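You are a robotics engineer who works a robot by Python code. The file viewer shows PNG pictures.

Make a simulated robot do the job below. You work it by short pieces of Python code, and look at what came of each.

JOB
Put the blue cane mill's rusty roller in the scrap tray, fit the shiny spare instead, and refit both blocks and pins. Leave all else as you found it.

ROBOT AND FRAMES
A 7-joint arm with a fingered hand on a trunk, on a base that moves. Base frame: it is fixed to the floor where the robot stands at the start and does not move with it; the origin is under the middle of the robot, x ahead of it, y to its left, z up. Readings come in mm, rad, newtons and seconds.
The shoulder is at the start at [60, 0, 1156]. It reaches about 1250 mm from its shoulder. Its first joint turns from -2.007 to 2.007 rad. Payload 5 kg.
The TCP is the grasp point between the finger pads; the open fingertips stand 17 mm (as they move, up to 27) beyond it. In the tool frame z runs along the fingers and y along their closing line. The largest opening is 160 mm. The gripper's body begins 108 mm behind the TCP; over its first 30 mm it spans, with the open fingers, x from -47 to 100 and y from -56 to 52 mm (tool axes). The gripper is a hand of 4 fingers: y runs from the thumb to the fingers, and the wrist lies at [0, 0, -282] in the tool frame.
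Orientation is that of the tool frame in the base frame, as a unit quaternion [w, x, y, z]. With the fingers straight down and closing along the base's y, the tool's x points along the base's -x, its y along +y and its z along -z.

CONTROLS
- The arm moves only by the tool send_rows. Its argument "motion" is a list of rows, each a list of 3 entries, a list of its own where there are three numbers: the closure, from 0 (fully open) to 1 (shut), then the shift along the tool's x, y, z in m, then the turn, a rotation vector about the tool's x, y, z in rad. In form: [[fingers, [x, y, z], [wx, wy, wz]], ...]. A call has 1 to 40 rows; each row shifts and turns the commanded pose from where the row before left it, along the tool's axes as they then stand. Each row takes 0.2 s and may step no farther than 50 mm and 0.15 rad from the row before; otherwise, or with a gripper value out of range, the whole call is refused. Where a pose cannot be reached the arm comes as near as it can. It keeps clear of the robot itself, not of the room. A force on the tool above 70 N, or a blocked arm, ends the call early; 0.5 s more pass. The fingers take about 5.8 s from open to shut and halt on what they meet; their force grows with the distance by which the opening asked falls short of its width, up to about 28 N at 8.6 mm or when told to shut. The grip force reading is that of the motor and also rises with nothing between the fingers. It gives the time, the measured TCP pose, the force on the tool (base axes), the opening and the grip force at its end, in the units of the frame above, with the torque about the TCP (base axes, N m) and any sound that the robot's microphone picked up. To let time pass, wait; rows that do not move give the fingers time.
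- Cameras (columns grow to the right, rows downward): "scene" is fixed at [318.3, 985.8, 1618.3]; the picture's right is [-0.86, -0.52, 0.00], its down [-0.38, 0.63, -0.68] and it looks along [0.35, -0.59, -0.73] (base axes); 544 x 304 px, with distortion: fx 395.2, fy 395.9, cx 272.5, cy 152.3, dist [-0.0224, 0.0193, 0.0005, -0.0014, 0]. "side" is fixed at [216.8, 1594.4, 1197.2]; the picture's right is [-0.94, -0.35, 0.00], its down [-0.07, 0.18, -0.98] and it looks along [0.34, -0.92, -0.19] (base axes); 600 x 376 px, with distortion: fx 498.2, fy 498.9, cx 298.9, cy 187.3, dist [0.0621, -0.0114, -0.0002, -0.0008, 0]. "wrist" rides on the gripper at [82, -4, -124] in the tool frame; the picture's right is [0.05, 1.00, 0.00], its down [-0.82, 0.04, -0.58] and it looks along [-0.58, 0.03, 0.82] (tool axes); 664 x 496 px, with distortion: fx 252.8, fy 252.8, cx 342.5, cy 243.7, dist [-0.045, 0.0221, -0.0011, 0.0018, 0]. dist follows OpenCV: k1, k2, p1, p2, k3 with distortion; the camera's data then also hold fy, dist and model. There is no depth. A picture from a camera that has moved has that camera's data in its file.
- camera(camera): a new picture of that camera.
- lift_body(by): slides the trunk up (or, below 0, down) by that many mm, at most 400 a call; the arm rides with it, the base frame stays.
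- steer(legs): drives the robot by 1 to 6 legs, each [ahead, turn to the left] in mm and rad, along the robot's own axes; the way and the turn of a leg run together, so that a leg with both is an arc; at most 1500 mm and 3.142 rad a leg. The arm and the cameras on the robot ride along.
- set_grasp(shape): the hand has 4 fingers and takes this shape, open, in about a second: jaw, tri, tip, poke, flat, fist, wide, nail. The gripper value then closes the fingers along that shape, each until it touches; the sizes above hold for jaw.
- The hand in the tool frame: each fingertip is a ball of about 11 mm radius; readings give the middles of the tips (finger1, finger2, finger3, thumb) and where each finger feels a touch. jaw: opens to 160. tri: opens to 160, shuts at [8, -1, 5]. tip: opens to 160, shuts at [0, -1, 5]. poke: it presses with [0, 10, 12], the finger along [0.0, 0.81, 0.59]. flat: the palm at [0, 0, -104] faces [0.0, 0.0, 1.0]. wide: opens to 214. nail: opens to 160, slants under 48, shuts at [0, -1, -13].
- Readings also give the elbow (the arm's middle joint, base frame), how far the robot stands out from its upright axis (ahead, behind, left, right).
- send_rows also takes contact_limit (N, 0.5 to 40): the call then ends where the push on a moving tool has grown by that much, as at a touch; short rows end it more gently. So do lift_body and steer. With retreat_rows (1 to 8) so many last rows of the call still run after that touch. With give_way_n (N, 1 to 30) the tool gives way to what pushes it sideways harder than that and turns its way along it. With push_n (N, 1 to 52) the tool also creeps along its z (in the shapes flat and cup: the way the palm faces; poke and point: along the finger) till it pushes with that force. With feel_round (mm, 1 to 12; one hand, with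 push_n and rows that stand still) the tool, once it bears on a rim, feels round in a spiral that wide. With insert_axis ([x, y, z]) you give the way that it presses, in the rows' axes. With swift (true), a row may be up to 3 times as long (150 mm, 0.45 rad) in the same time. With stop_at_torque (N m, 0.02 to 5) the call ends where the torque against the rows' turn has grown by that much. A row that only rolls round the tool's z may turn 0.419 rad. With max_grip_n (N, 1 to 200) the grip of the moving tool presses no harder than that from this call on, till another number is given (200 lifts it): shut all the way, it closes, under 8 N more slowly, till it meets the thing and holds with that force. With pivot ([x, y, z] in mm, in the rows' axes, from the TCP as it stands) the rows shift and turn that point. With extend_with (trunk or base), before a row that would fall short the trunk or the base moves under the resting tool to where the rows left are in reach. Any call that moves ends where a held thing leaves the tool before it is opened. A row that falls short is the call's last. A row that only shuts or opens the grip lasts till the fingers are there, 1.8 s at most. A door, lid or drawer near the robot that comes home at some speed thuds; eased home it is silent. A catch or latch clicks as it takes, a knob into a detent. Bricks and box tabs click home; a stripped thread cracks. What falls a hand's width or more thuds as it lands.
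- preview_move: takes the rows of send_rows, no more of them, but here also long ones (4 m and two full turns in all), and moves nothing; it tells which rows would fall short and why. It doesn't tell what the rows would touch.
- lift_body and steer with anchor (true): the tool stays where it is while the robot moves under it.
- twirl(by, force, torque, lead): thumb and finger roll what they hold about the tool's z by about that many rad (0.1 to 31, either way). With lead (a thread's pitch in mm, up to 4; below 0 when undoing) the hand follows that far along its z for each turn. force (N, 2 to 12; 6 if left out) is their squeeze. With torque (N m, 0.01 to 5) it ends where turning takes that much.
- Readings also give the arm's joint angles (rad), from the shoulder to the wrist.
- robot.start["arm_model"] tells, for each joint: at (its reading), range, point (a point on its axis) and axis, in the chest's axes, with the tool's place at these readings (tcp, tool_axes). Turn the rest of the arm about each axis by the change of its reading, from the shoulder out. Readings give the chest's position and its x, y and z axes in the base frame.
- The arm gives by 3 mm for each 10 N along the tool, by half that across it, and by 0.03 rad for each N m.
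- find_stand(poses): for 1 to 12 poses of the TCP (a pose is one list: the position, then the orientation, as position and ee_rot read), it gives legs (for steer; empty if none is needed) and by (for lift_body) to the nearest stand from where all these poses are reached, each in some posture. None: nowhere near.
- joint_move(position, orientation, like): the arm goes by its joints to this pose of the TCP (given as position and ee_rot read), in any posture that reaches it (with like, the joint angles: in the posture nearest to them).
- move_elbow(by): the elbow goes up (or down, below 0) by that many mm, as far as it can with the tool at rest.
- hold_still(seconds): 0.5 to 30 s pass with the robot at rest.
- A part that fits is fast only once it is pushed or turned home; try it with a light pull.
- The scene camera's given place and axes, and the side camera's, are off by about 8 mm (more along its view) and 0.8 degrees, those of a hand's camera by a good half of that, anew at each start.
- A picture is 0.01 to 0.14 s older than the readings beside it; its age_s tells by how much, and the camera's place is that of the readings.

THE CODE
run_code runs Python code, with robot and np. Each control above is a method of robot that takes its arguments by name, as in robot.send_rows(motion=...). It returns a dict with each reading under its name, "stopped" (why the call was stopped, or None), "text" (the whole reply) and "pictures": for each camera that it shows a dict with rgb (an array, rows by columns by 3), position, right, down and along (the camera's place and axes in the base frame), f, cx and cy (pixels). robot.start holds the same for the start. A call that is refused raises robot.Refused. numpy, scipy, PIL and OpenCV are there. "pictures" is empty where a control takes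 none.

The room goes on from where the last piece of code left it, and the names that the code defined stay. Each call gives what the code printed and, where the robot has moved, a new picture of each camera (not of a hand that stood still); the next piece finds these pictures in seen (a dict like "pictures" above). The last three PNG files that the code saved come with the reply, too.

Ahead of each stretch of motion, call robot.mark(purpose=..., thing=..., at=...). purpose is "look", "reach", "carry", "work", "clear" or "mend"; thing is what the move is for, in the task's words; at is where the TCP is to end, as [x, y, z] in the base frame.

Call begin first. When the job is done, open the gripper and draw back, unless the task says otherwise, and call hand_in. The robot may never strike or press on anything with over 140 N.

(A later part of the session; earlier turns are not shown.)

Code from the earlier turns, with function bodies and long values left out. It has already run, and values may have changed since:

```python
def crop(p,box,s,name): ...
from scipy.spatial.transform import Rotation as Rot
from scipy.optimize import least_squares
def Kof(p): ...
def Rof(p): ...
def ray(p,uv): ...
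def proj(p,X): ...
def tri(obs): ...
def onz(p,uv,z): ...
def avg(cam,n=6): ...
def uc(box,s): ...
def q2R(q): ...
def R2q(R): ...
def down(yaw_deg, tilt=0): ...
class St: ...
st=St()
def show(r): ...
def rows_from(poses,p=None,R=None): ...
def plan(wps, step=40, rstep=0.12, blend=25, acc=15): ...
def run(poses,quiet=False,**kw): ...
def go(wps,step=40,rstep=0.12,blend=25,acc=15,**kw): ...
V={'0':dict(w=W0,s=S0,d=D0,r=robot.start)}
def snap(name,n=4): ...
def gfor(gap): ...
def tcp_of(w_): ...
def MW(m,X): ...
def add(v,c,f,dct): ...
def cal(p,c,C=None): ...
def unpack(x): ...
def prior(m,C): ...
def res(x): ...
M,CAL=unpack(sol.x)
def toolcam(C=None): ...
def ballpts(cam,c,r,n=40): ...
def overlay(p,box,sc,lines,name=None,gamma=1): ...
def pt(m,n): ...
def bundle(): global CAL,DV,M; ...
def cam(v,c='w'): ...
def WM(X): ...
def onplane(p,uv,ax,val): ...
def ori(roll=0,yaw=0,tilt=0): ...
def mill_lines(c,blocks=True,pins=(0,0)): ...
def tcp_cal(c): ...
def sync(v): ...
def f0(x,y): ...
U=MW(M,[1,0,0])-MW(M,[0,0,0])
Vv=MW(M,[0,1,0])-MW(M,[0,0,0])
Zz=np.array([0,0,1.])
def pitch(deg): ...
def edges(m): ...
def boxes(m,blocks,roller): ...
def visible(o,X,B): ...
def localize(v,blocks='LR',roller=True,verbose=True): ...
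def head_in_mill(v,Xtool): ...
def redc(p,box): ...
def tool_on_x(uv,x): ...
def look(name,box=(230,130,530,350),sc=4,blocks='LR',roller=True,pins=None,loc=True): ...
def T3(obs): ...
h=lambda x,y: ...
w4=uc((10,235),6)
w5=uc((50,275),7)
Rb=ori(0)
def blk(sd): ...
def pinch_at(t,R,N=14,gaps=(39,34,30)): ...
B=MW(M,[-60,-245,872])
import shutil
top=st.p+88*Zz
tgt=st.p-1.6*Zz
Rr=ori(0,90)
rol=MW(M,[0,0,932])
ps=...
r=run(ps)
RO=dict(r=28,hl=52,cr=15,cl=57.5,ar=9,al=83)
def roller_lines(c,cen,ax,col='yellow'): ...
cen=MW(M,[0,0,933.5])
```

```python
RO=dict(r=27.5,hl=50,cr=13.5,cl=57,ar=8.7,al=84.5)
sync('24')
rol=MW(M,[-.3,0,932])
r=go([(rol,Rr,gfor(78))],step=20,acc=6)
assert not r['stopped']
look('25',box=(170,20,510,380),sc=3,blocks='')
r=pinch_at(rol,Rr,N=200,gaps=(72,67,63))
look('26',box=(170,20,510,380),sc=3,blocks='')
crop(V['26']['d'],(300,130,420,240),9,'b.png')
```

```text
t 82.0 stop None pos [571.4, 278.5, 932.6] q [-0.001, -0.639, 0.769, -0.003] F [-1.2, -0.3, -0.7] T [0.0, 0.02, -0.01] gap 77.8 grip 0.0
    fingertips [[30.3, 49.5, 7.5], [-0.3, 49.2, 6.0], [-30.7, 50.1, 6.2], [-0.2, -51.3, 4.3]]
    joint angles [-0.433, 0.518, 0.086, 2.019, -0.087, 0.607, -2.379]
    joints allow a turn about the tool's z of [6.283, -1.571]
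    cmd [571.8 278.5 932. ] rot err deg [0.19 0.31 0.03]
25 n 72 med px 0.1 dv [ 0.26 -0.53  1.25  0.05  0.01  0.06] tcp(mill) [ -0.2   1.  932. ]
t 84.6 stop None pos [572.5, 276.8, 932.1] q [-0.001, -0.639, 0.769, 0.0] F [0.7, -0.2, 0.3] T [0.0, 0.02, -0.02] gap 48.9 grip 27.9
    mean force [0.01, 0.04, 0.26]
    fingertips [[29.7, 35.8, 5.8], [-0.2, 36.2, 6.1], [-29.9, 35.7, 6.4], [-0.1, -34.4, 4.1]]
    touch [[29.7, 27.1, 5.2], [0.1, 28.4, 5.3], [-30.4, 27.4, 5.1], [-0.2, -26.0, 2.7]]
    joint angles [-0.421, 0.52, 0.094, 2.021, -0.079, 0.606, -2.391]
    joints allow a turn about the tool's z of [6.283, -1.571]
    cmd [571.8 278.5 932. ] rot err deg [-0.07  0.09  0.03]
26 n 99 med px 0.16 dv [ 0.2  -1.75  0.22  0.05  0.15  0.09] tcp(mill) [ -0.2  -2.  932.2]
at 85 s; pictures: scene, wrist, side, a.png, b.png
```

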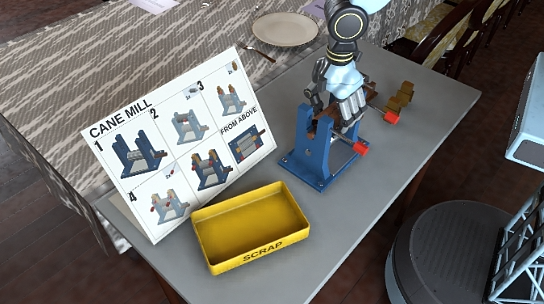

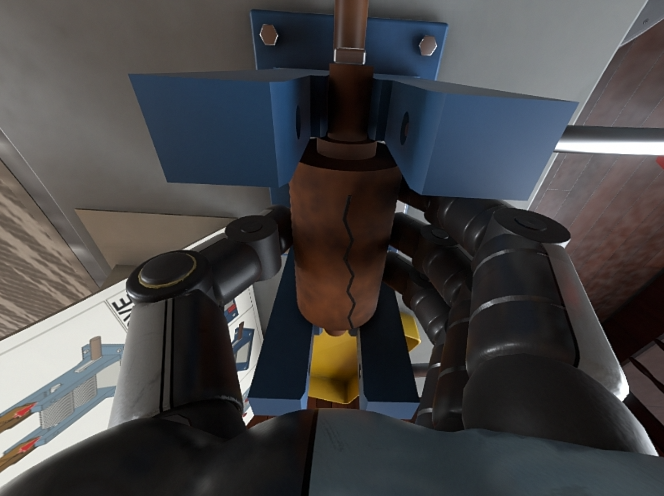

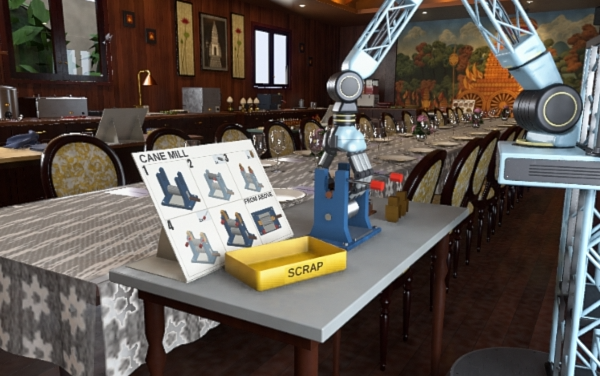

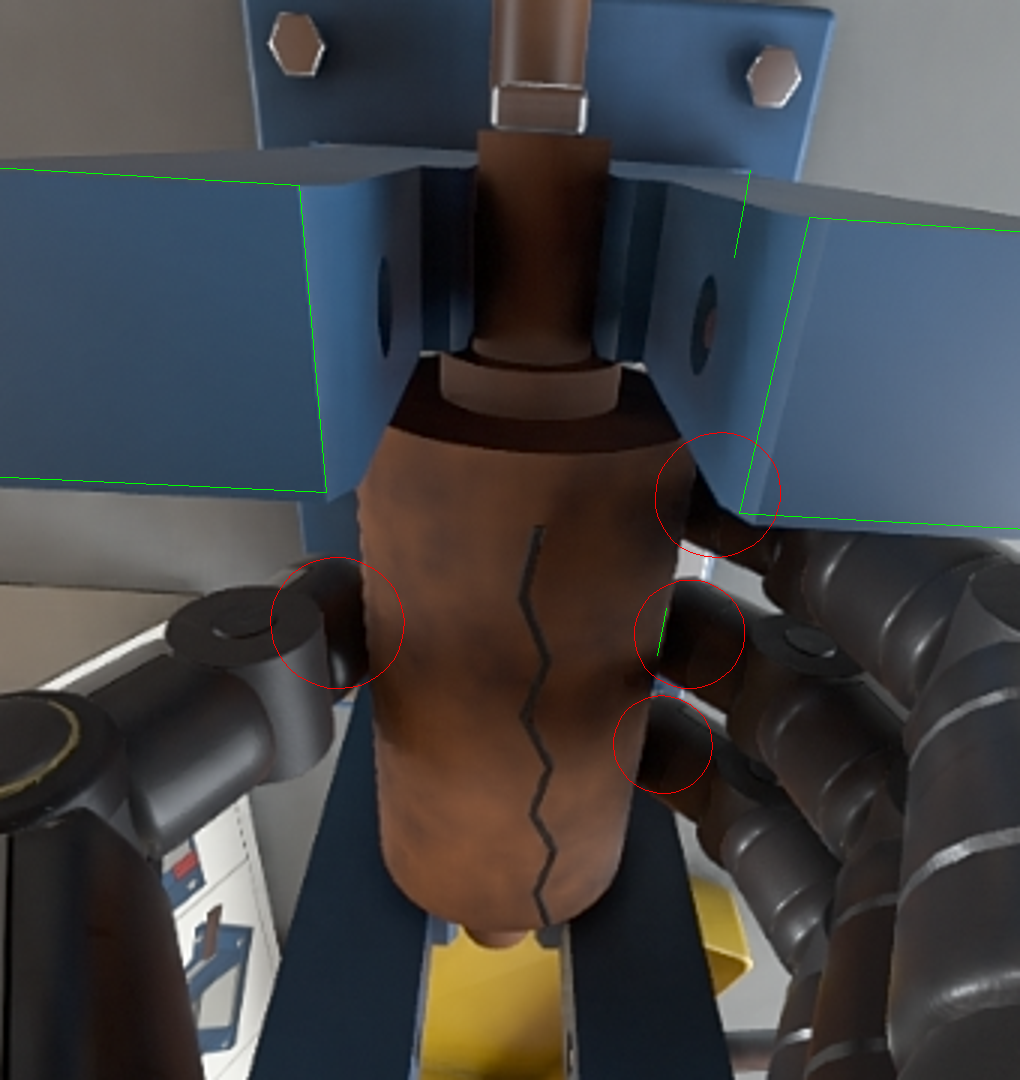

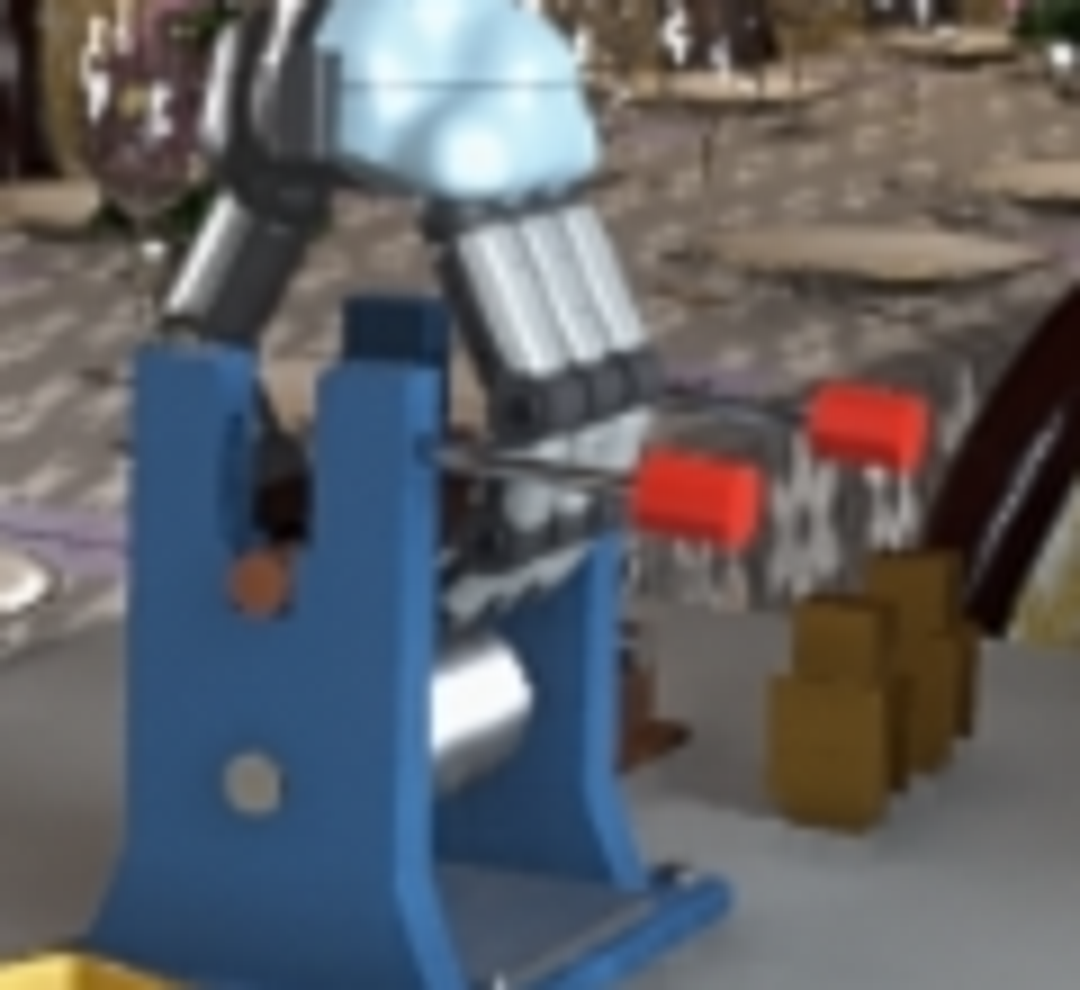

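```python
top=st.p+125*Zz
robot.mark(purpose='carry',thing='rusty roller',at=top.tolist())
ps=plan([(top,)],step=12,acc=2.5);ps+=[ps[-1]]*2
r=run(ps)
look('27',box=(170,20,510,380),sc=3,blocks='',roller=False)
crop(V['27']['d'],(300,110,420,220),9,'b.png')
```

```text
t 88.1 stop None pos [572.0, 276.1, 1057.0] q [-0.001, -0.639, 0.769, 0.0] F [-0.3, 1.4, -8.5] T [-0.02, -0.03, -0.03] gap 49.3 grip 27.8
    mean force [0.0, -0.1, -8.3]
    fingertips [[29.7, 35.8, 5.8], [-0.2, 36.2, 6.1], [-29.9, 35.7, 6.4], [-0.1, -34.4, 4.1]]
    touch [[30.1, 28.1, 5.1], [0.3, 27.6, 5.0], [-29.7, 28.6, 5.4], [-0.5, -27.0, 3.1]]
    joint angles [-0.379, 0.346, 0.14, 1.951, -0.061, 0.85, -2.407]
    joints allow a turn about the tool's z of [6.283, -1.571]
    cmd [ 571.5  276.5 1057.2] rot err deg [-0.04  0.16  0.12]
27 n 115 med px 0.3 dv [-0.8  -2.93 -0.03  0.11  0.09 -0.02] tcp(mill) [   1.4   -2.1 1055.9]
at 88 s; pictures: scene, wrist, side, a.png, b.png
```

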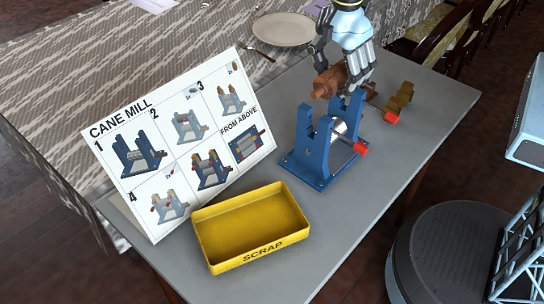

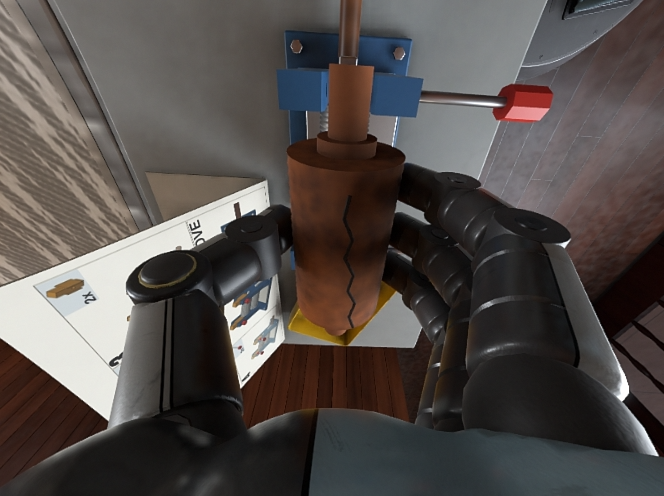

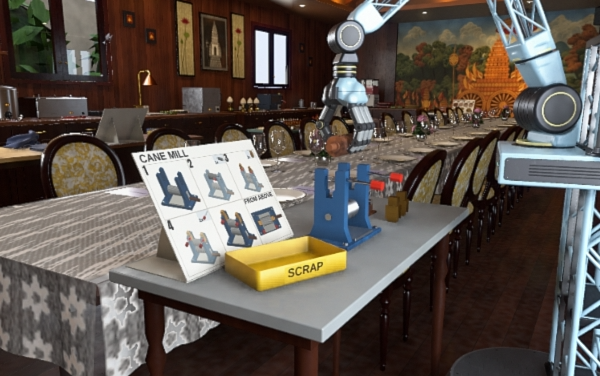

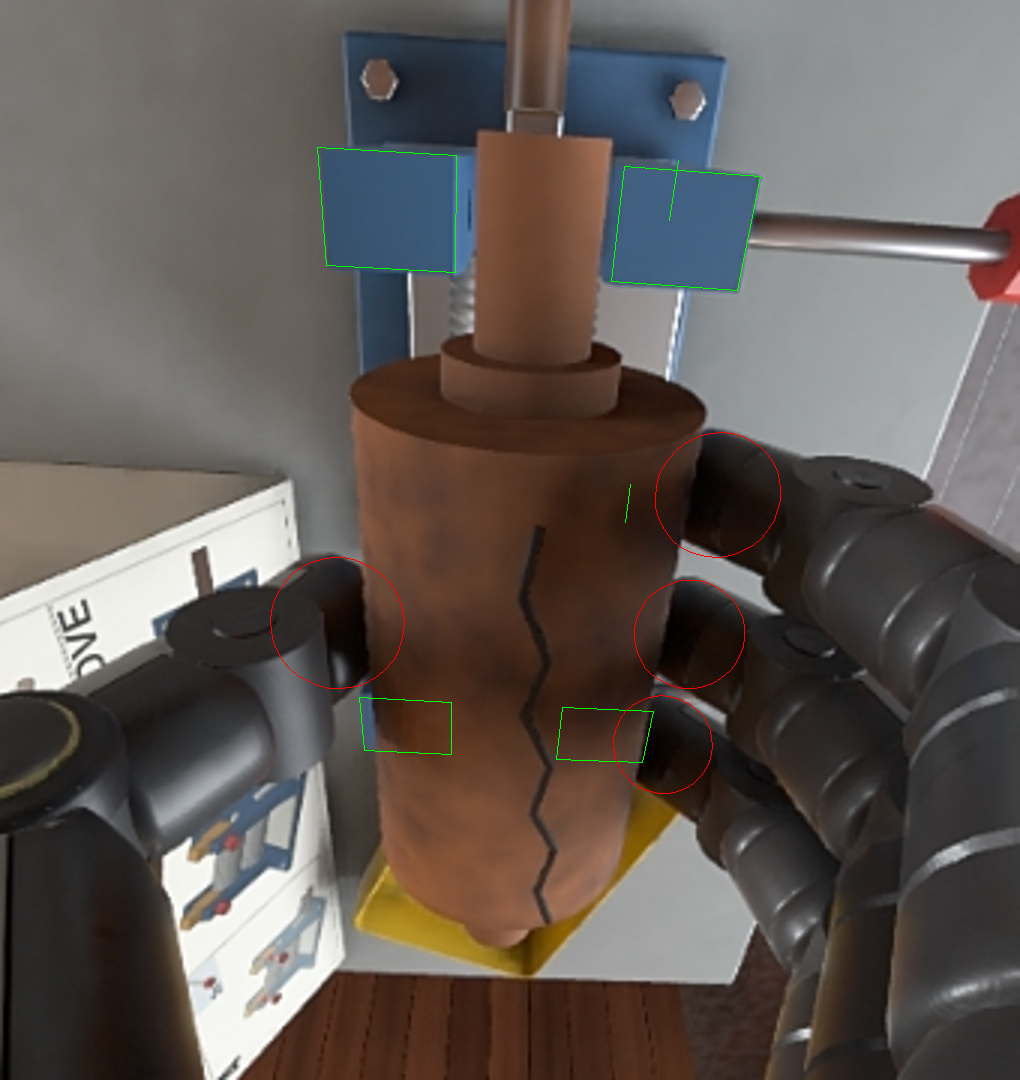

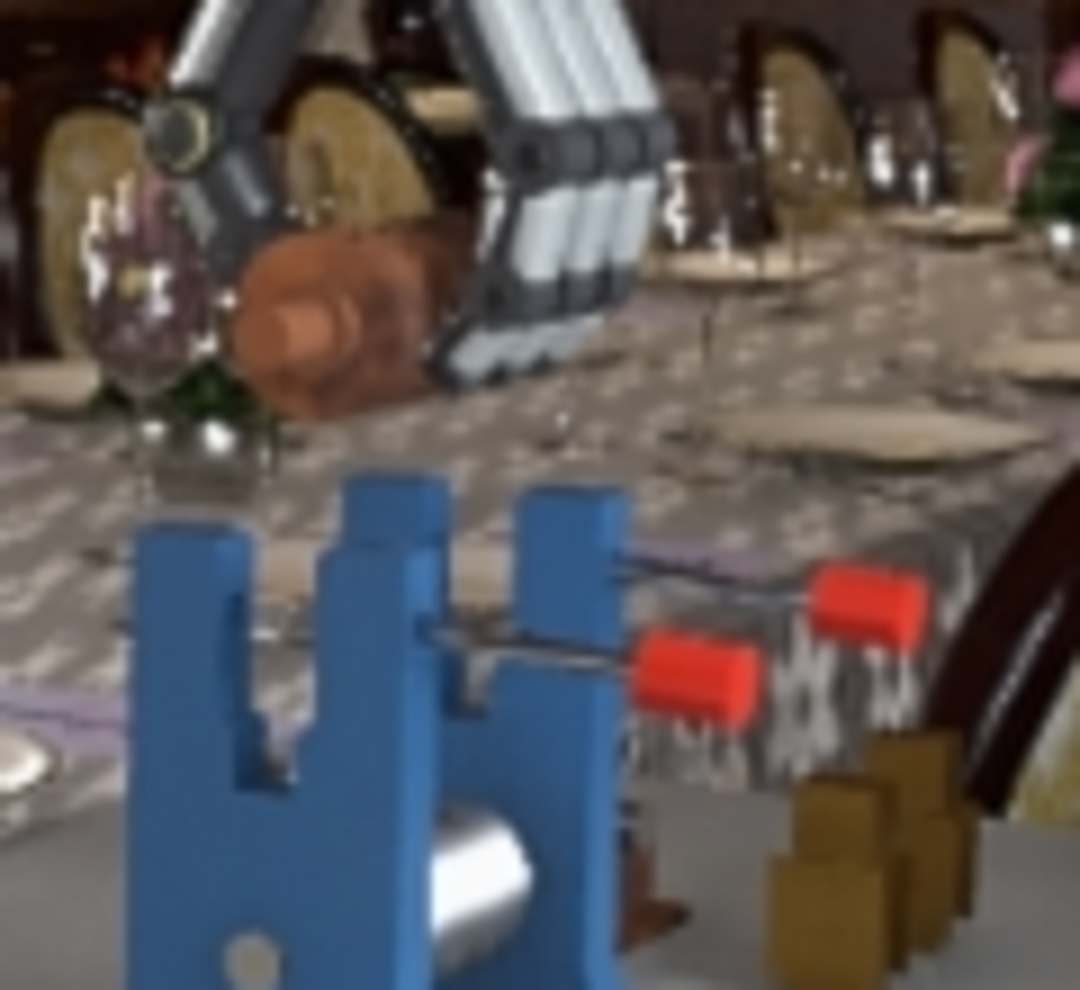

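```python
TR=dict(u=-40.5,v=313.5,a=-23,L=121,W=76,z=844.5)
def tray_lines(c,T=TR):
    R=Rot.from_euler('z',T['a'],degrees=True);L=[]
    cs=[(T['W'],T['L']),(T['W'],-T['L']),(-T['W'],-T['L']),(-T['W'],T['L']),(T['W'],T['L'])]
    X=np.vstack([np.linspace([*a,0],[*b,0],10) for a,b in zip(cs,cs[1:])])
    return [(proj(c,MW(M,R.apply(X)+[T['u'],T['v'],T['z']])),'blue')]
overlay(V['16']['w'],(395,20,615,210),5,tray_lines(cam('16')),'a.png')
overlay(V['10']['w'],(350,75,545,250),5,tray_lines(cam('10')),'b.png')
overlay(V['27']['s'],(180,170,320,285),7,tray_lines(cam('27','s')),'c.png');
```

```text
at 88 s; pictures: a.png, b.png, c.png
```

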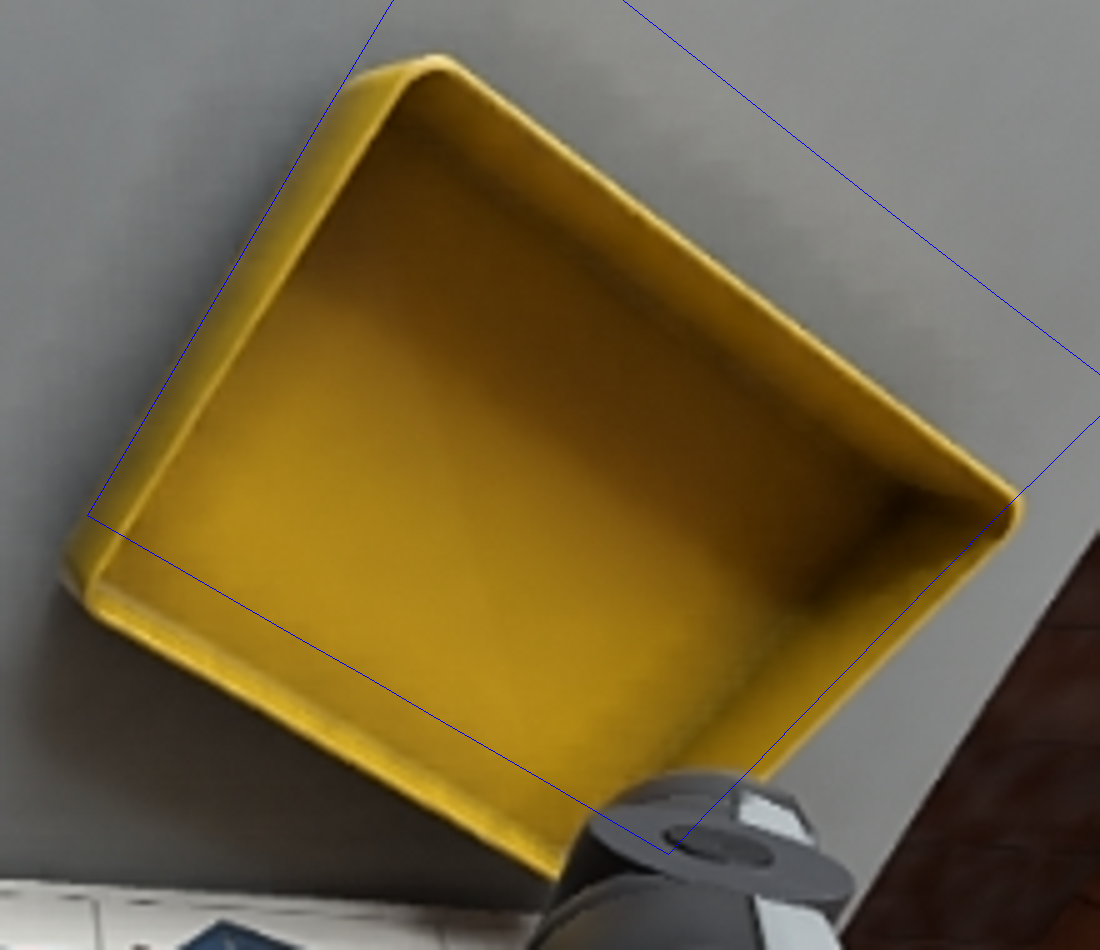

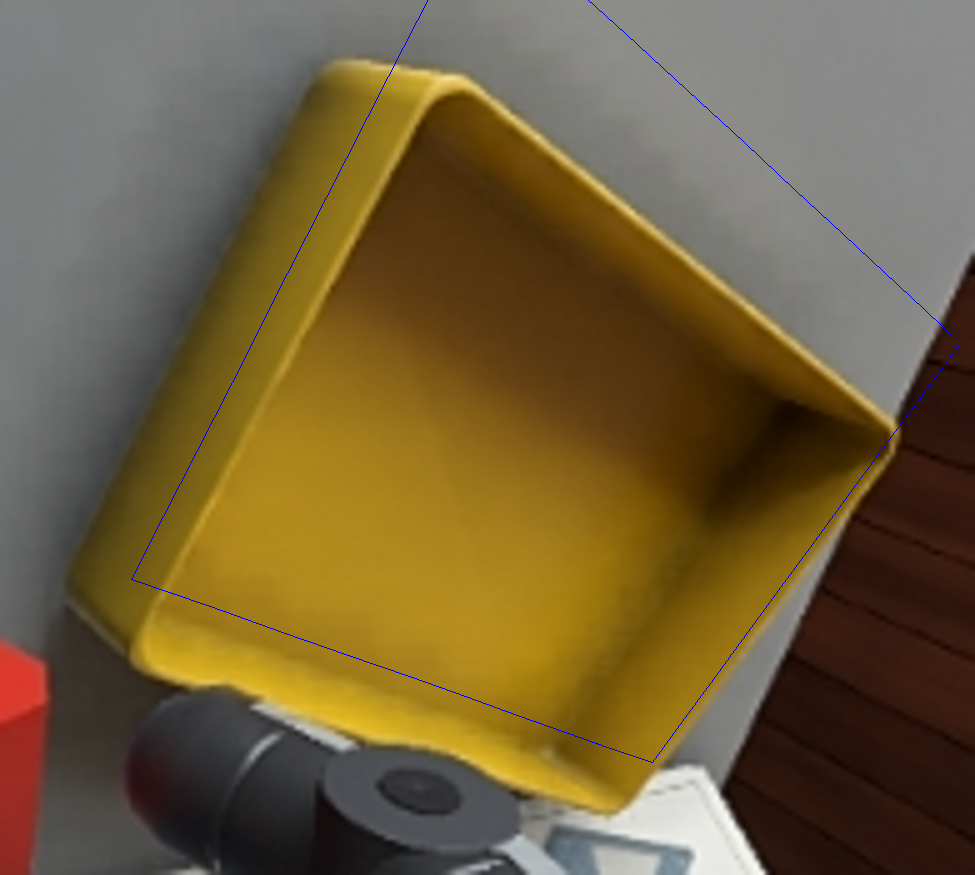

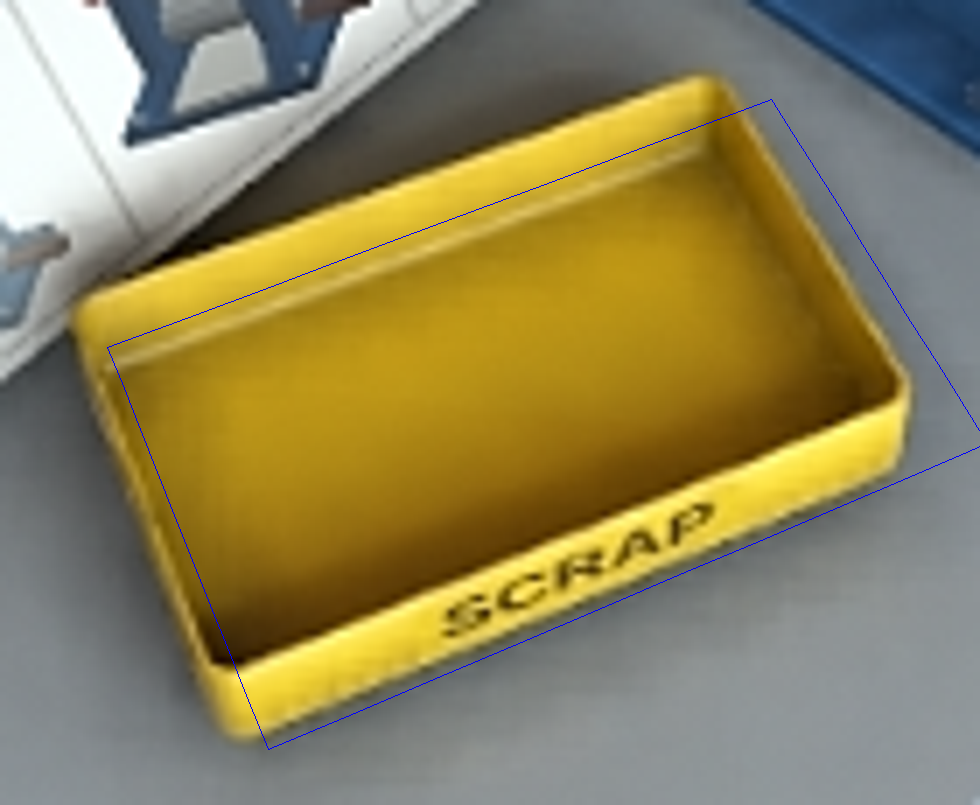

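```python
a=uc((395,20),5);b=uc((350,75),5);c_=uc((180,170),7)
rim=[('16','w',a(520,121),'F'),('16','w',a(900,411),'F'),('16','w',a(345,183),'R'),('16','w',a(150,488),'R'),('16','w',a(200,668),'B'),('16','w',a(500,843),'B'),('16','w',a(950,597),'L'),('16','w',a(800,740),'L'),
('10','w',b(540,140),'F'),('10','w',b(820,366),'F'),('10','w',b(370,212),'R'),('10','w',b(180,566),'R'),('10','w',b(500,777),'B'),('10','w',b(800,577),'L'),('10','w',b(700,705),'L'),
('27','s',c_(400,604),'F'),('27','s',c_(800,442),'F'),('27','s',c_(600,110),'B'),('27','s',c_(300,219),'B'),('27','s',c_(820,230),'R'),('27','s',c_(140,500),'L')]
def rr(x):
    out=[]
    for v,c,uv,k in rim:
        X=onplane(cam(v,c),uv,2,x[5]);q=Rot.from_euler('z',-x[2],degrees=True).apply(X-[x[0],x[1],0])
        out.append({'F':q[0]+x[4],'B':q[0]-x[4],'R':q[1]+x[3],'L':q[1]-x[3]}[k])
    return np.r_[out,(x[5]-844.5)/2]
so=least_squares(rr,[-15,314,-23,118,74,844.5],diff_step=[.05,.003,.02,.01,.01,.001]);print(so.x.round(1),so.fun.round(1))
TR.update(zip(('u','v','a','L','W','z'),so.x))
overlay(V['16']['w'],(395,20,615,210),5,tray_lines(cam('16')),'a.png');
```

```text
[-14.1 313.1 -23.7 118.4  73.5 843.5] [ 0.9  0.3  1.4  0.3  0.1  0.3  1.9  0.1 -0.4 -0.8  0.5  0.5 -1.2 -0.1 -2.5 -0.1  0.1  0.8 -0.  -2.7  0.7 -0.5]
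at 88 s; pictures: a.png
```

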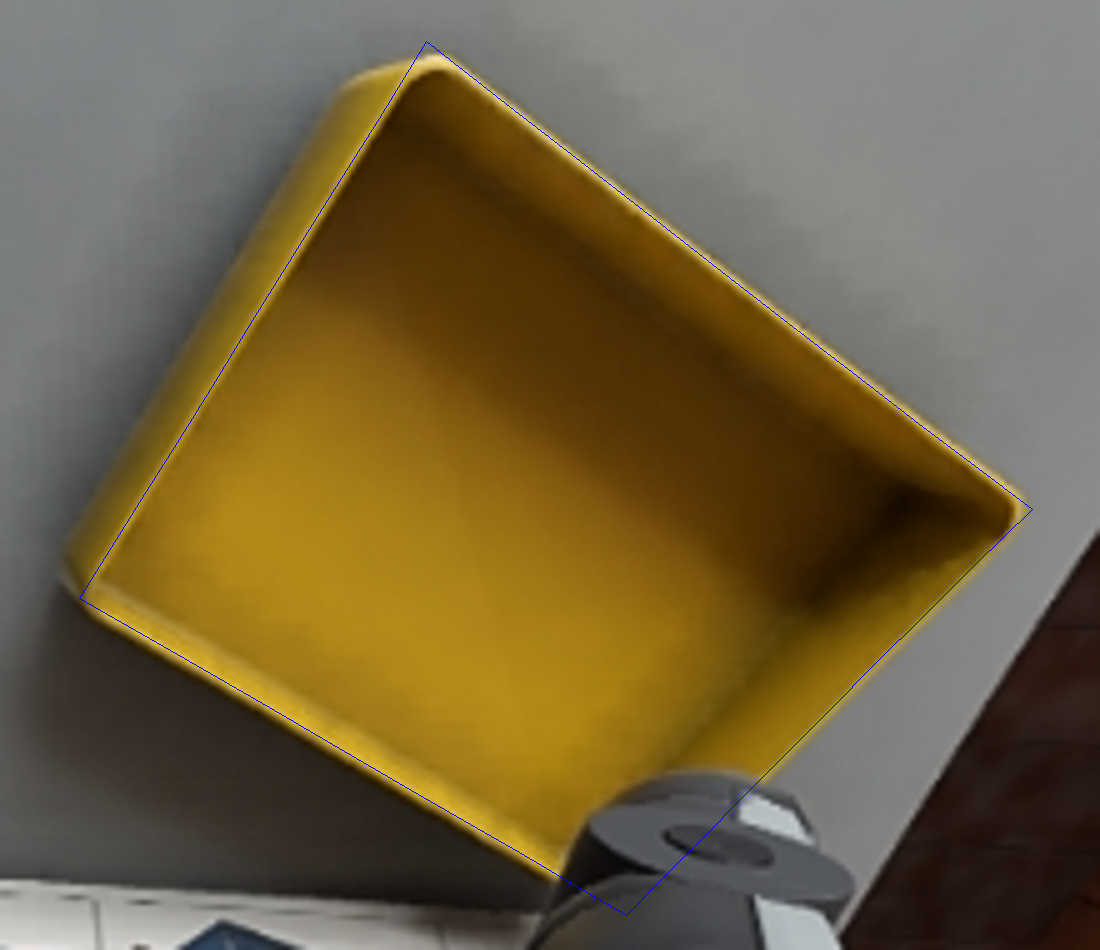

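```python
Rt=ori(0,90+TR['a'])
tray=MW(M,[TR['u'],TR['v'],826])-Rt.apply([0,.5,0])
robot.mark(purpose='carry',thing='rusty roller',at=tray.tolist())
ps=plan([(tray+235*Zz,Rt),(tray+12*Zz,)],step=36,acc=7,blend=90)
print(robot.preview_move(motion=rows_from(ps))['text'])
r=run(ps)
assert not r['stopped']
r=go([(st.p-20*Zz,)],step=2.5,acc=2.5,contact_limit=5)
look('28',box=(100,20,600,400),sc=2,loc=False);print(WM(st.p))
crop(V['28']['s'],(180,150,330,285),7,'b.png')
```

```text
every row is in reach
fingertips at the last pose, as now bent (base frame): [[569.0, 585.0, 834.0], [586.0, 610.0, 834.0], [603.0, 634.0, 834.0], [645.0, 570.0, 836.0]]
t 93.2 stop None pos [617.7, 588.8, 841.6] q [0.0, -0.465, 0.885, -0.002] F [-0.2, 0.1, -8.9] T [-0.04, 0.0, 0.02] gap 48.9 grip 28.0
    fingertips [[29.7, 35.8, 5.8], [-0.2, 36.2, 6.1], [-29.9, 35.7, 6.4], [-0.1, -34.4, 4.1]]
    touch [[30.3, 28.5, 5.5], [0.5, 27.6, 5.0], [-30.0, 27.5, 4.6], [-0.8, -25.4, 3.2]]
    joint angles [-0.787, 0.979, 0.047, 1.325, -0.058, 0.84, -1.684]
    joints allow a turn about the tool's z of [5.411, -1.745]
    cmd [615.8 588.5 838. ] rot err deg [0.2  0.11 0.38]
t 95.2 stop stopped in row 8: the force on the tool changed by as much as was asked; the commanded pose now lies on the row's line, as far along as the tool got pos [616.1, 589.5, 829.5] q [0.0, -0.465, 0.885, -0.002] F [-0.7, -0.6, -6.5] T [-0.02, -0.01, 0.03] gap 48.8 grip 28.2
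    fingertips [[29.7, 35.8, 5.8], [-0.2, 36.2, 6.1], [-29.9, 35.7, 6.4], [-0.1, -34.4, 4.1]]
    touch [[29.5, 28.0, 4.5], [0.0, 28.0, 4.7], [-29.9, 27.2, 5.4], [-0.5, -26.0, 2.9]]
    joint angles [-0.787, 0.995, 0.051, 1.321, -0.063, 0.827, -1.681]
    joints allow a turn about the tool's z of [5.411, -1.745]
    stopped in row 8 the force on the tool changed by as much as was asked; the commanded pose now lies on the row's line, as far along as the tool got
    cmd [616.1 589.5 829.5] rot err deg [0. 0. 0.]
[-12.92798941 314.3511593  829.7577836 ]
at 95 s; pictures: scene, wrist, side, a.png, b.png
```

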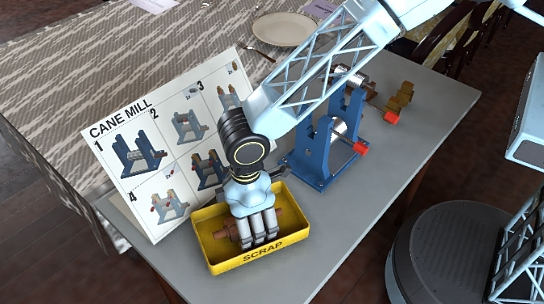

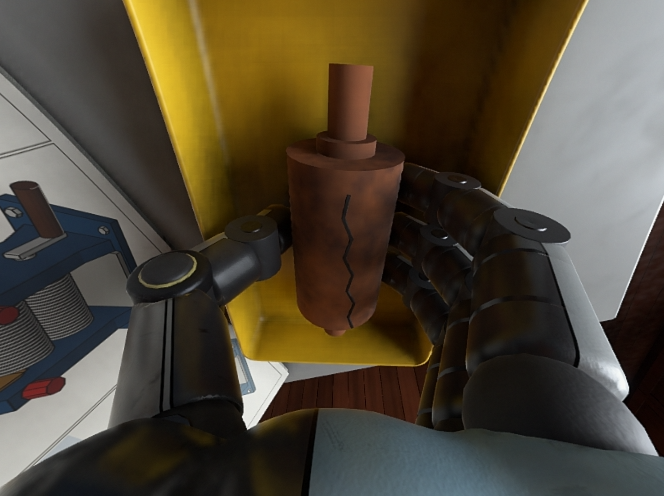

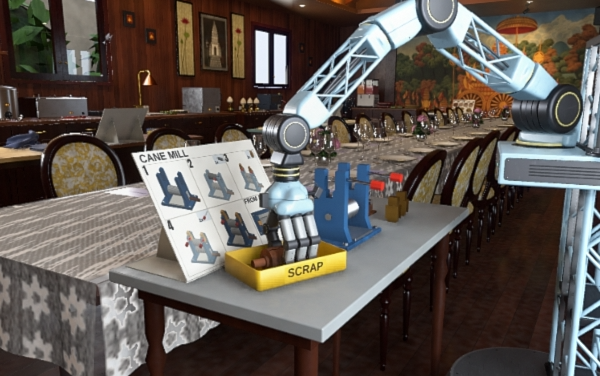

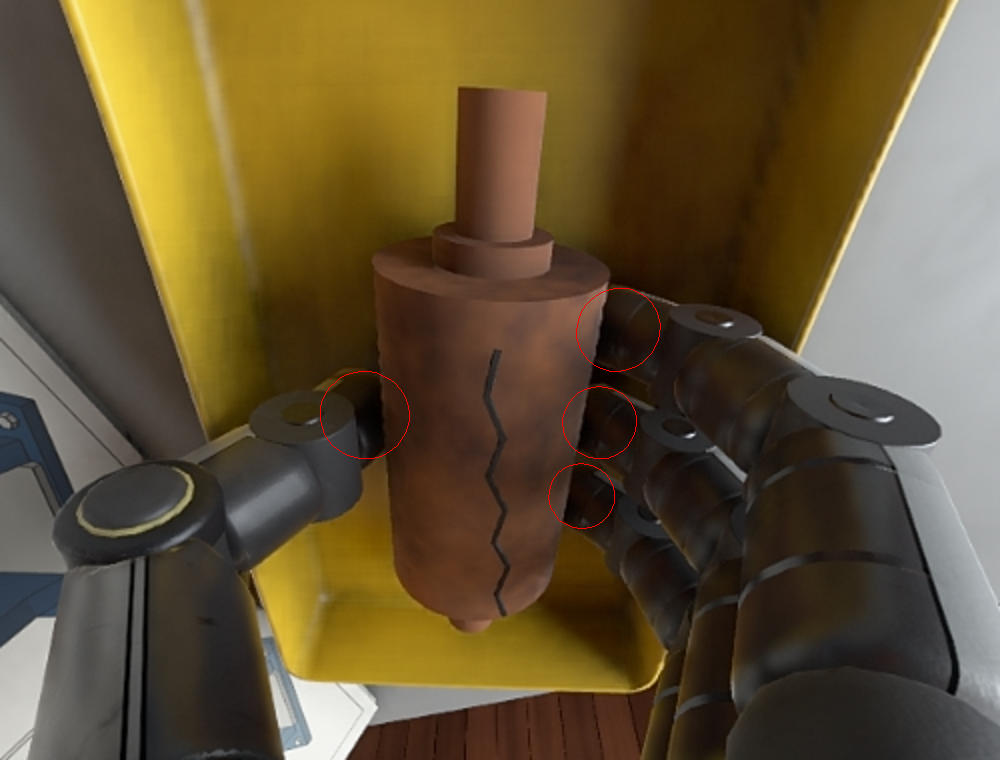

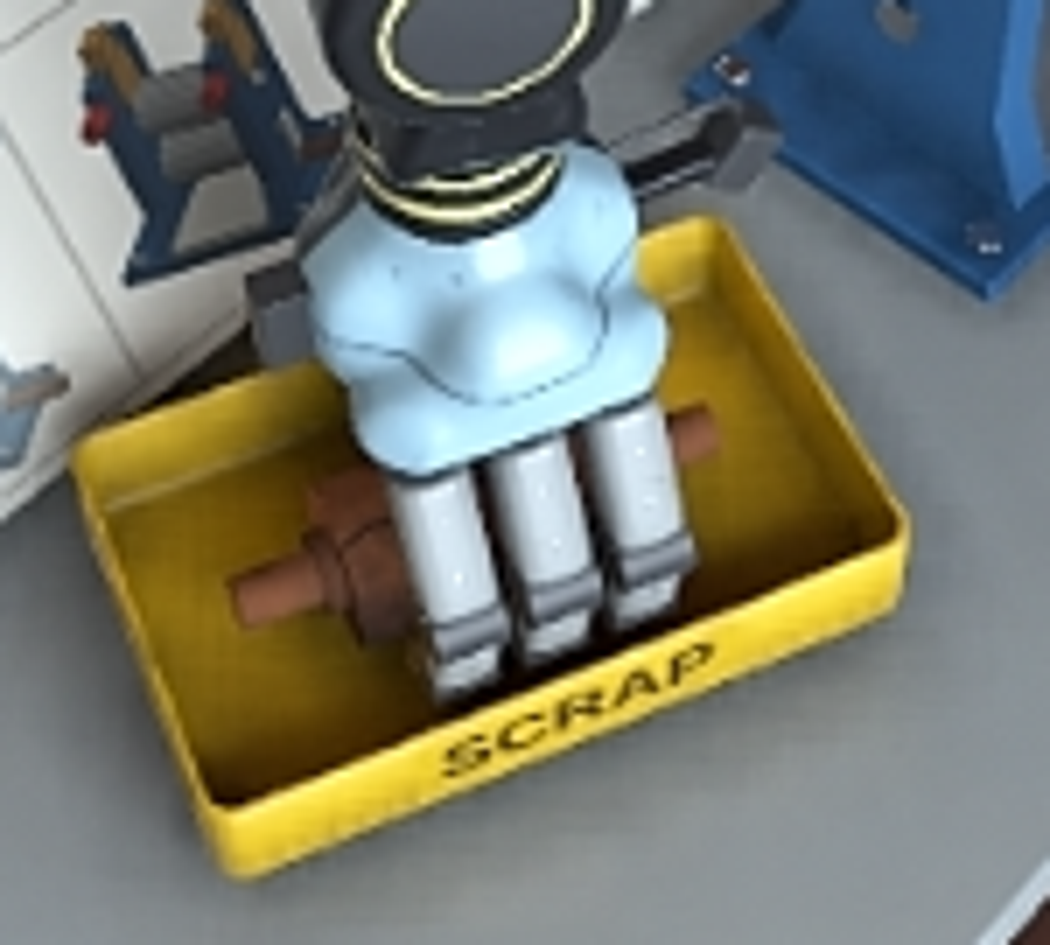

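```python
k=uc((200,100),4)
print(T3([('17','w',k(729,757)),('18','w',k(732,790)),('19','w',k(735,796)),('22','w',k(323,801)),('23','w',k(323,810)),('4','w',w4(266,281)),('5','w',w5(300,356))]))
SP=dict(c=np.array([116,-292.,843.5]),a=0.5)
def spl(v,c='w'): return roller_lines(cam(v,c),MW(M,SP['c']),U*np.cos(np.radians(SP['a']))+Vv*np.sin(np.radians(SP['a'])))
overlay(V['16']['w'],(85,125,195,245),8,spl('16'),'a.png',.8)
overlay(V['18']['w'],(325,270,425,405),7,spl('18'),'b.png',.7)
overlay(V['22']['w'],(240,270,340,405),7,spl('22'),'c.png',.7);
```

```text
(array([  34.6, -295.2,  841. ]), [[0.0, -0.5], [-0.4, 0.3], [0.9, 0.9], [-0.6, -0.7], [-0.2, -0.2], [0.8, -0.0], [-0.0, 0.2]])
at 95 s; pictures: a.png, b.png, c.png
```

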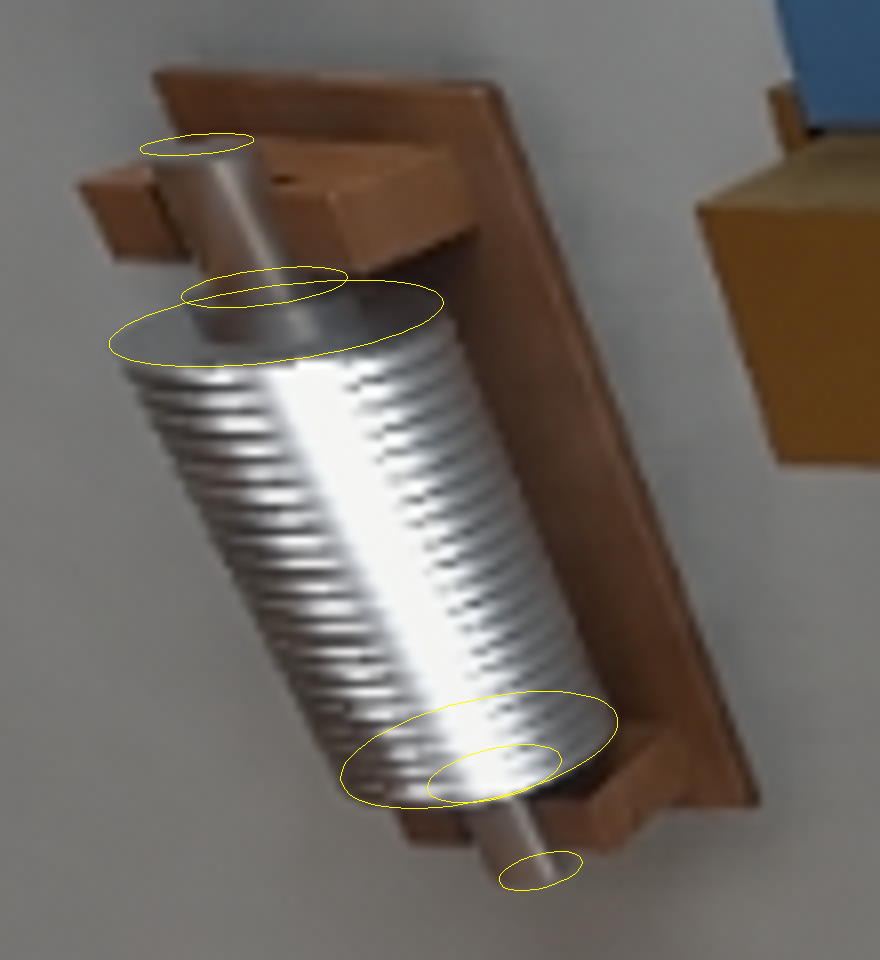

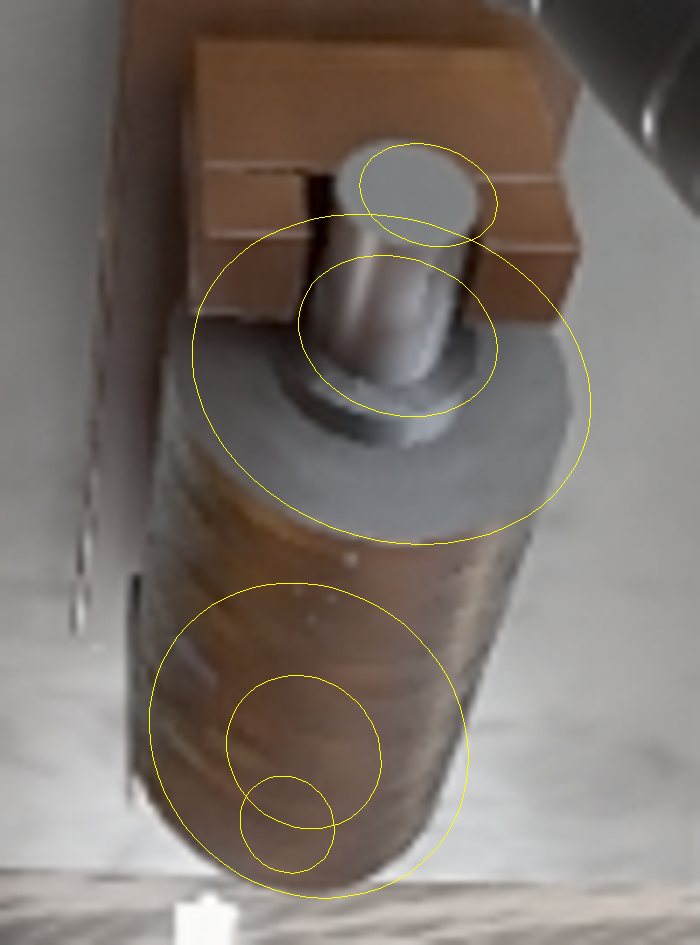

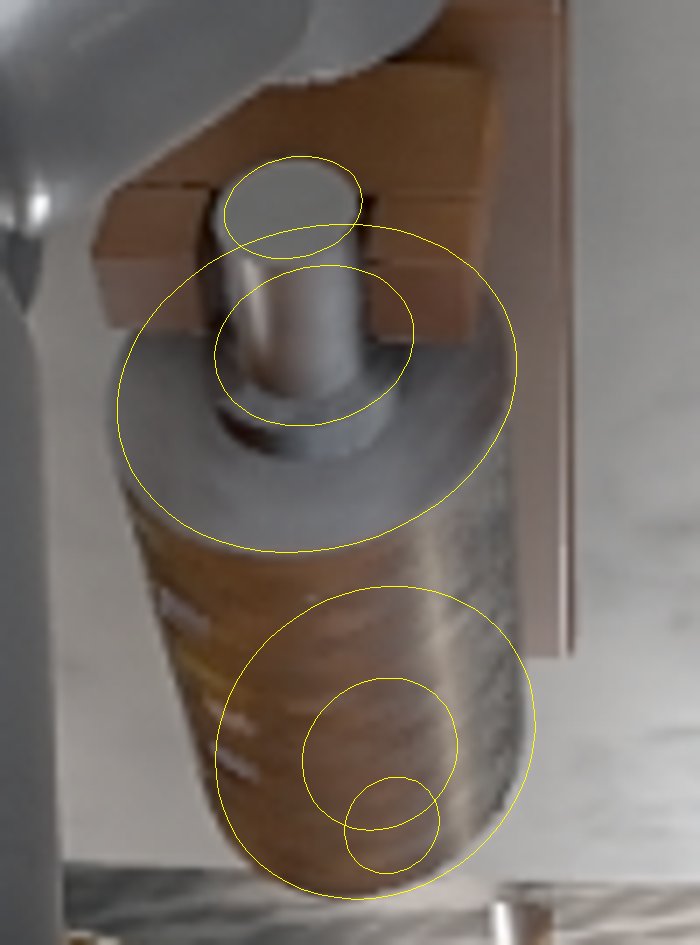

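```python
SP=dict(c=np.array([119,-294.5,841]),a=0.3)
sync('28')
tgt=st.p-1.8*Zz
r=run([(tgt,st.R,1)]*2,quiet=True);print(r['contact_force'])
robot.mark(purpose='clear',thing='rusty roller',at=(tgt+200*Zz).tolist())
r=run([(tgt,st.R,gfor(56)),(tgt,st.R,gfor(64))])
look('29',box=(100,20,600,400),sc=2,loc=False);shutil.copy('a.png','b.png')
Rs=ori(0,SP['a']);sp=MW(M,SP['c'])-Rs.apply([0,0.3,-1.3])
robot.mark(purpose='reach',thing='shiny spare roller',at=sp.tolist())
ps=plan([(st.p+55*Zz,None,gfor(64)),(MW(M,[-10,300,1052]),None,gfor(72)),(MW(M,[119,-294.5,1052]),Rs,gfor(80)),(sp+62*Zz,)],step=42,acc=7,blend=80)
print(len(ps),robot.preview_move(motion=rows_from(ps+[(sp,Rs,.5)]))['text'])
r=run(ps)
look('30',loc=False);print(WM(st.p))
overlay(V['30']['w'],(240,40,440,320),4,spl('30'),'a.png',.8);
```

```text
[0.3, 0.2, -4.1]
t 98.2 stop None pos [616.0, 589.2, 829.8] q [0.0, -0.465, 0.885, -0.002] F [0.4, -0.2, -0.2] T [0.0, 0.02, 0.04] gap 63.5 grip 0.1
    mean force [0.15, -0.07, -1.27]
    fingertips [[29.8, 42.8, 7.0], [0.2, 42.9, 7.4], [-30.5, 42.8, 6.6], [0.0, -45.2, 4.1]]
    joint angles [-0.785, 0.995, 0.051, 1.321, -0.063, 0.826, -1.681]
    joints allow a turn about the tool's z of [5.411, -1.745]
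    cmd [616.7 589.8 828. ] rot err deg [0.06 0.08 0.08]
30 every row is in reach
fingertips at the last pose, as now bent (base frame): [[613.0, 14.0, 829.0], [642.0, 9.0, 829.0], [672.0, 4.0, 830.0], [627.0, -76.0, 832.0]]
t 105.2 stop None pos [633.8, -32.5, 898.4] q [-0.003, 0.086, 0.996, 0.001] F [0.0, 0.0, -0.4] T [-0.03, 0.0, -0.01] gap 78.8 grip 0.1
    fingertips [[29.5, 49.9, 5.8], [0.1, 50.2, 6.1], [-30.6, 49.4, 6.1], [0.0, -52.9, 3.5]]
    joint angles [-0.138, 0.579, -0.239, 2.039, 0.25, 0.557, -1.674]
    joints allow a turn about the tool's z of [5.411, -2.443]
    cmd [635.3 -33.2 901.7] rot err deg [-0.08  0.35 -0.35]
[ 119.83665046 -295.88854255  899.62365733]
at 105 s; pictures: scene, wrist, side, b.png, a.png
```

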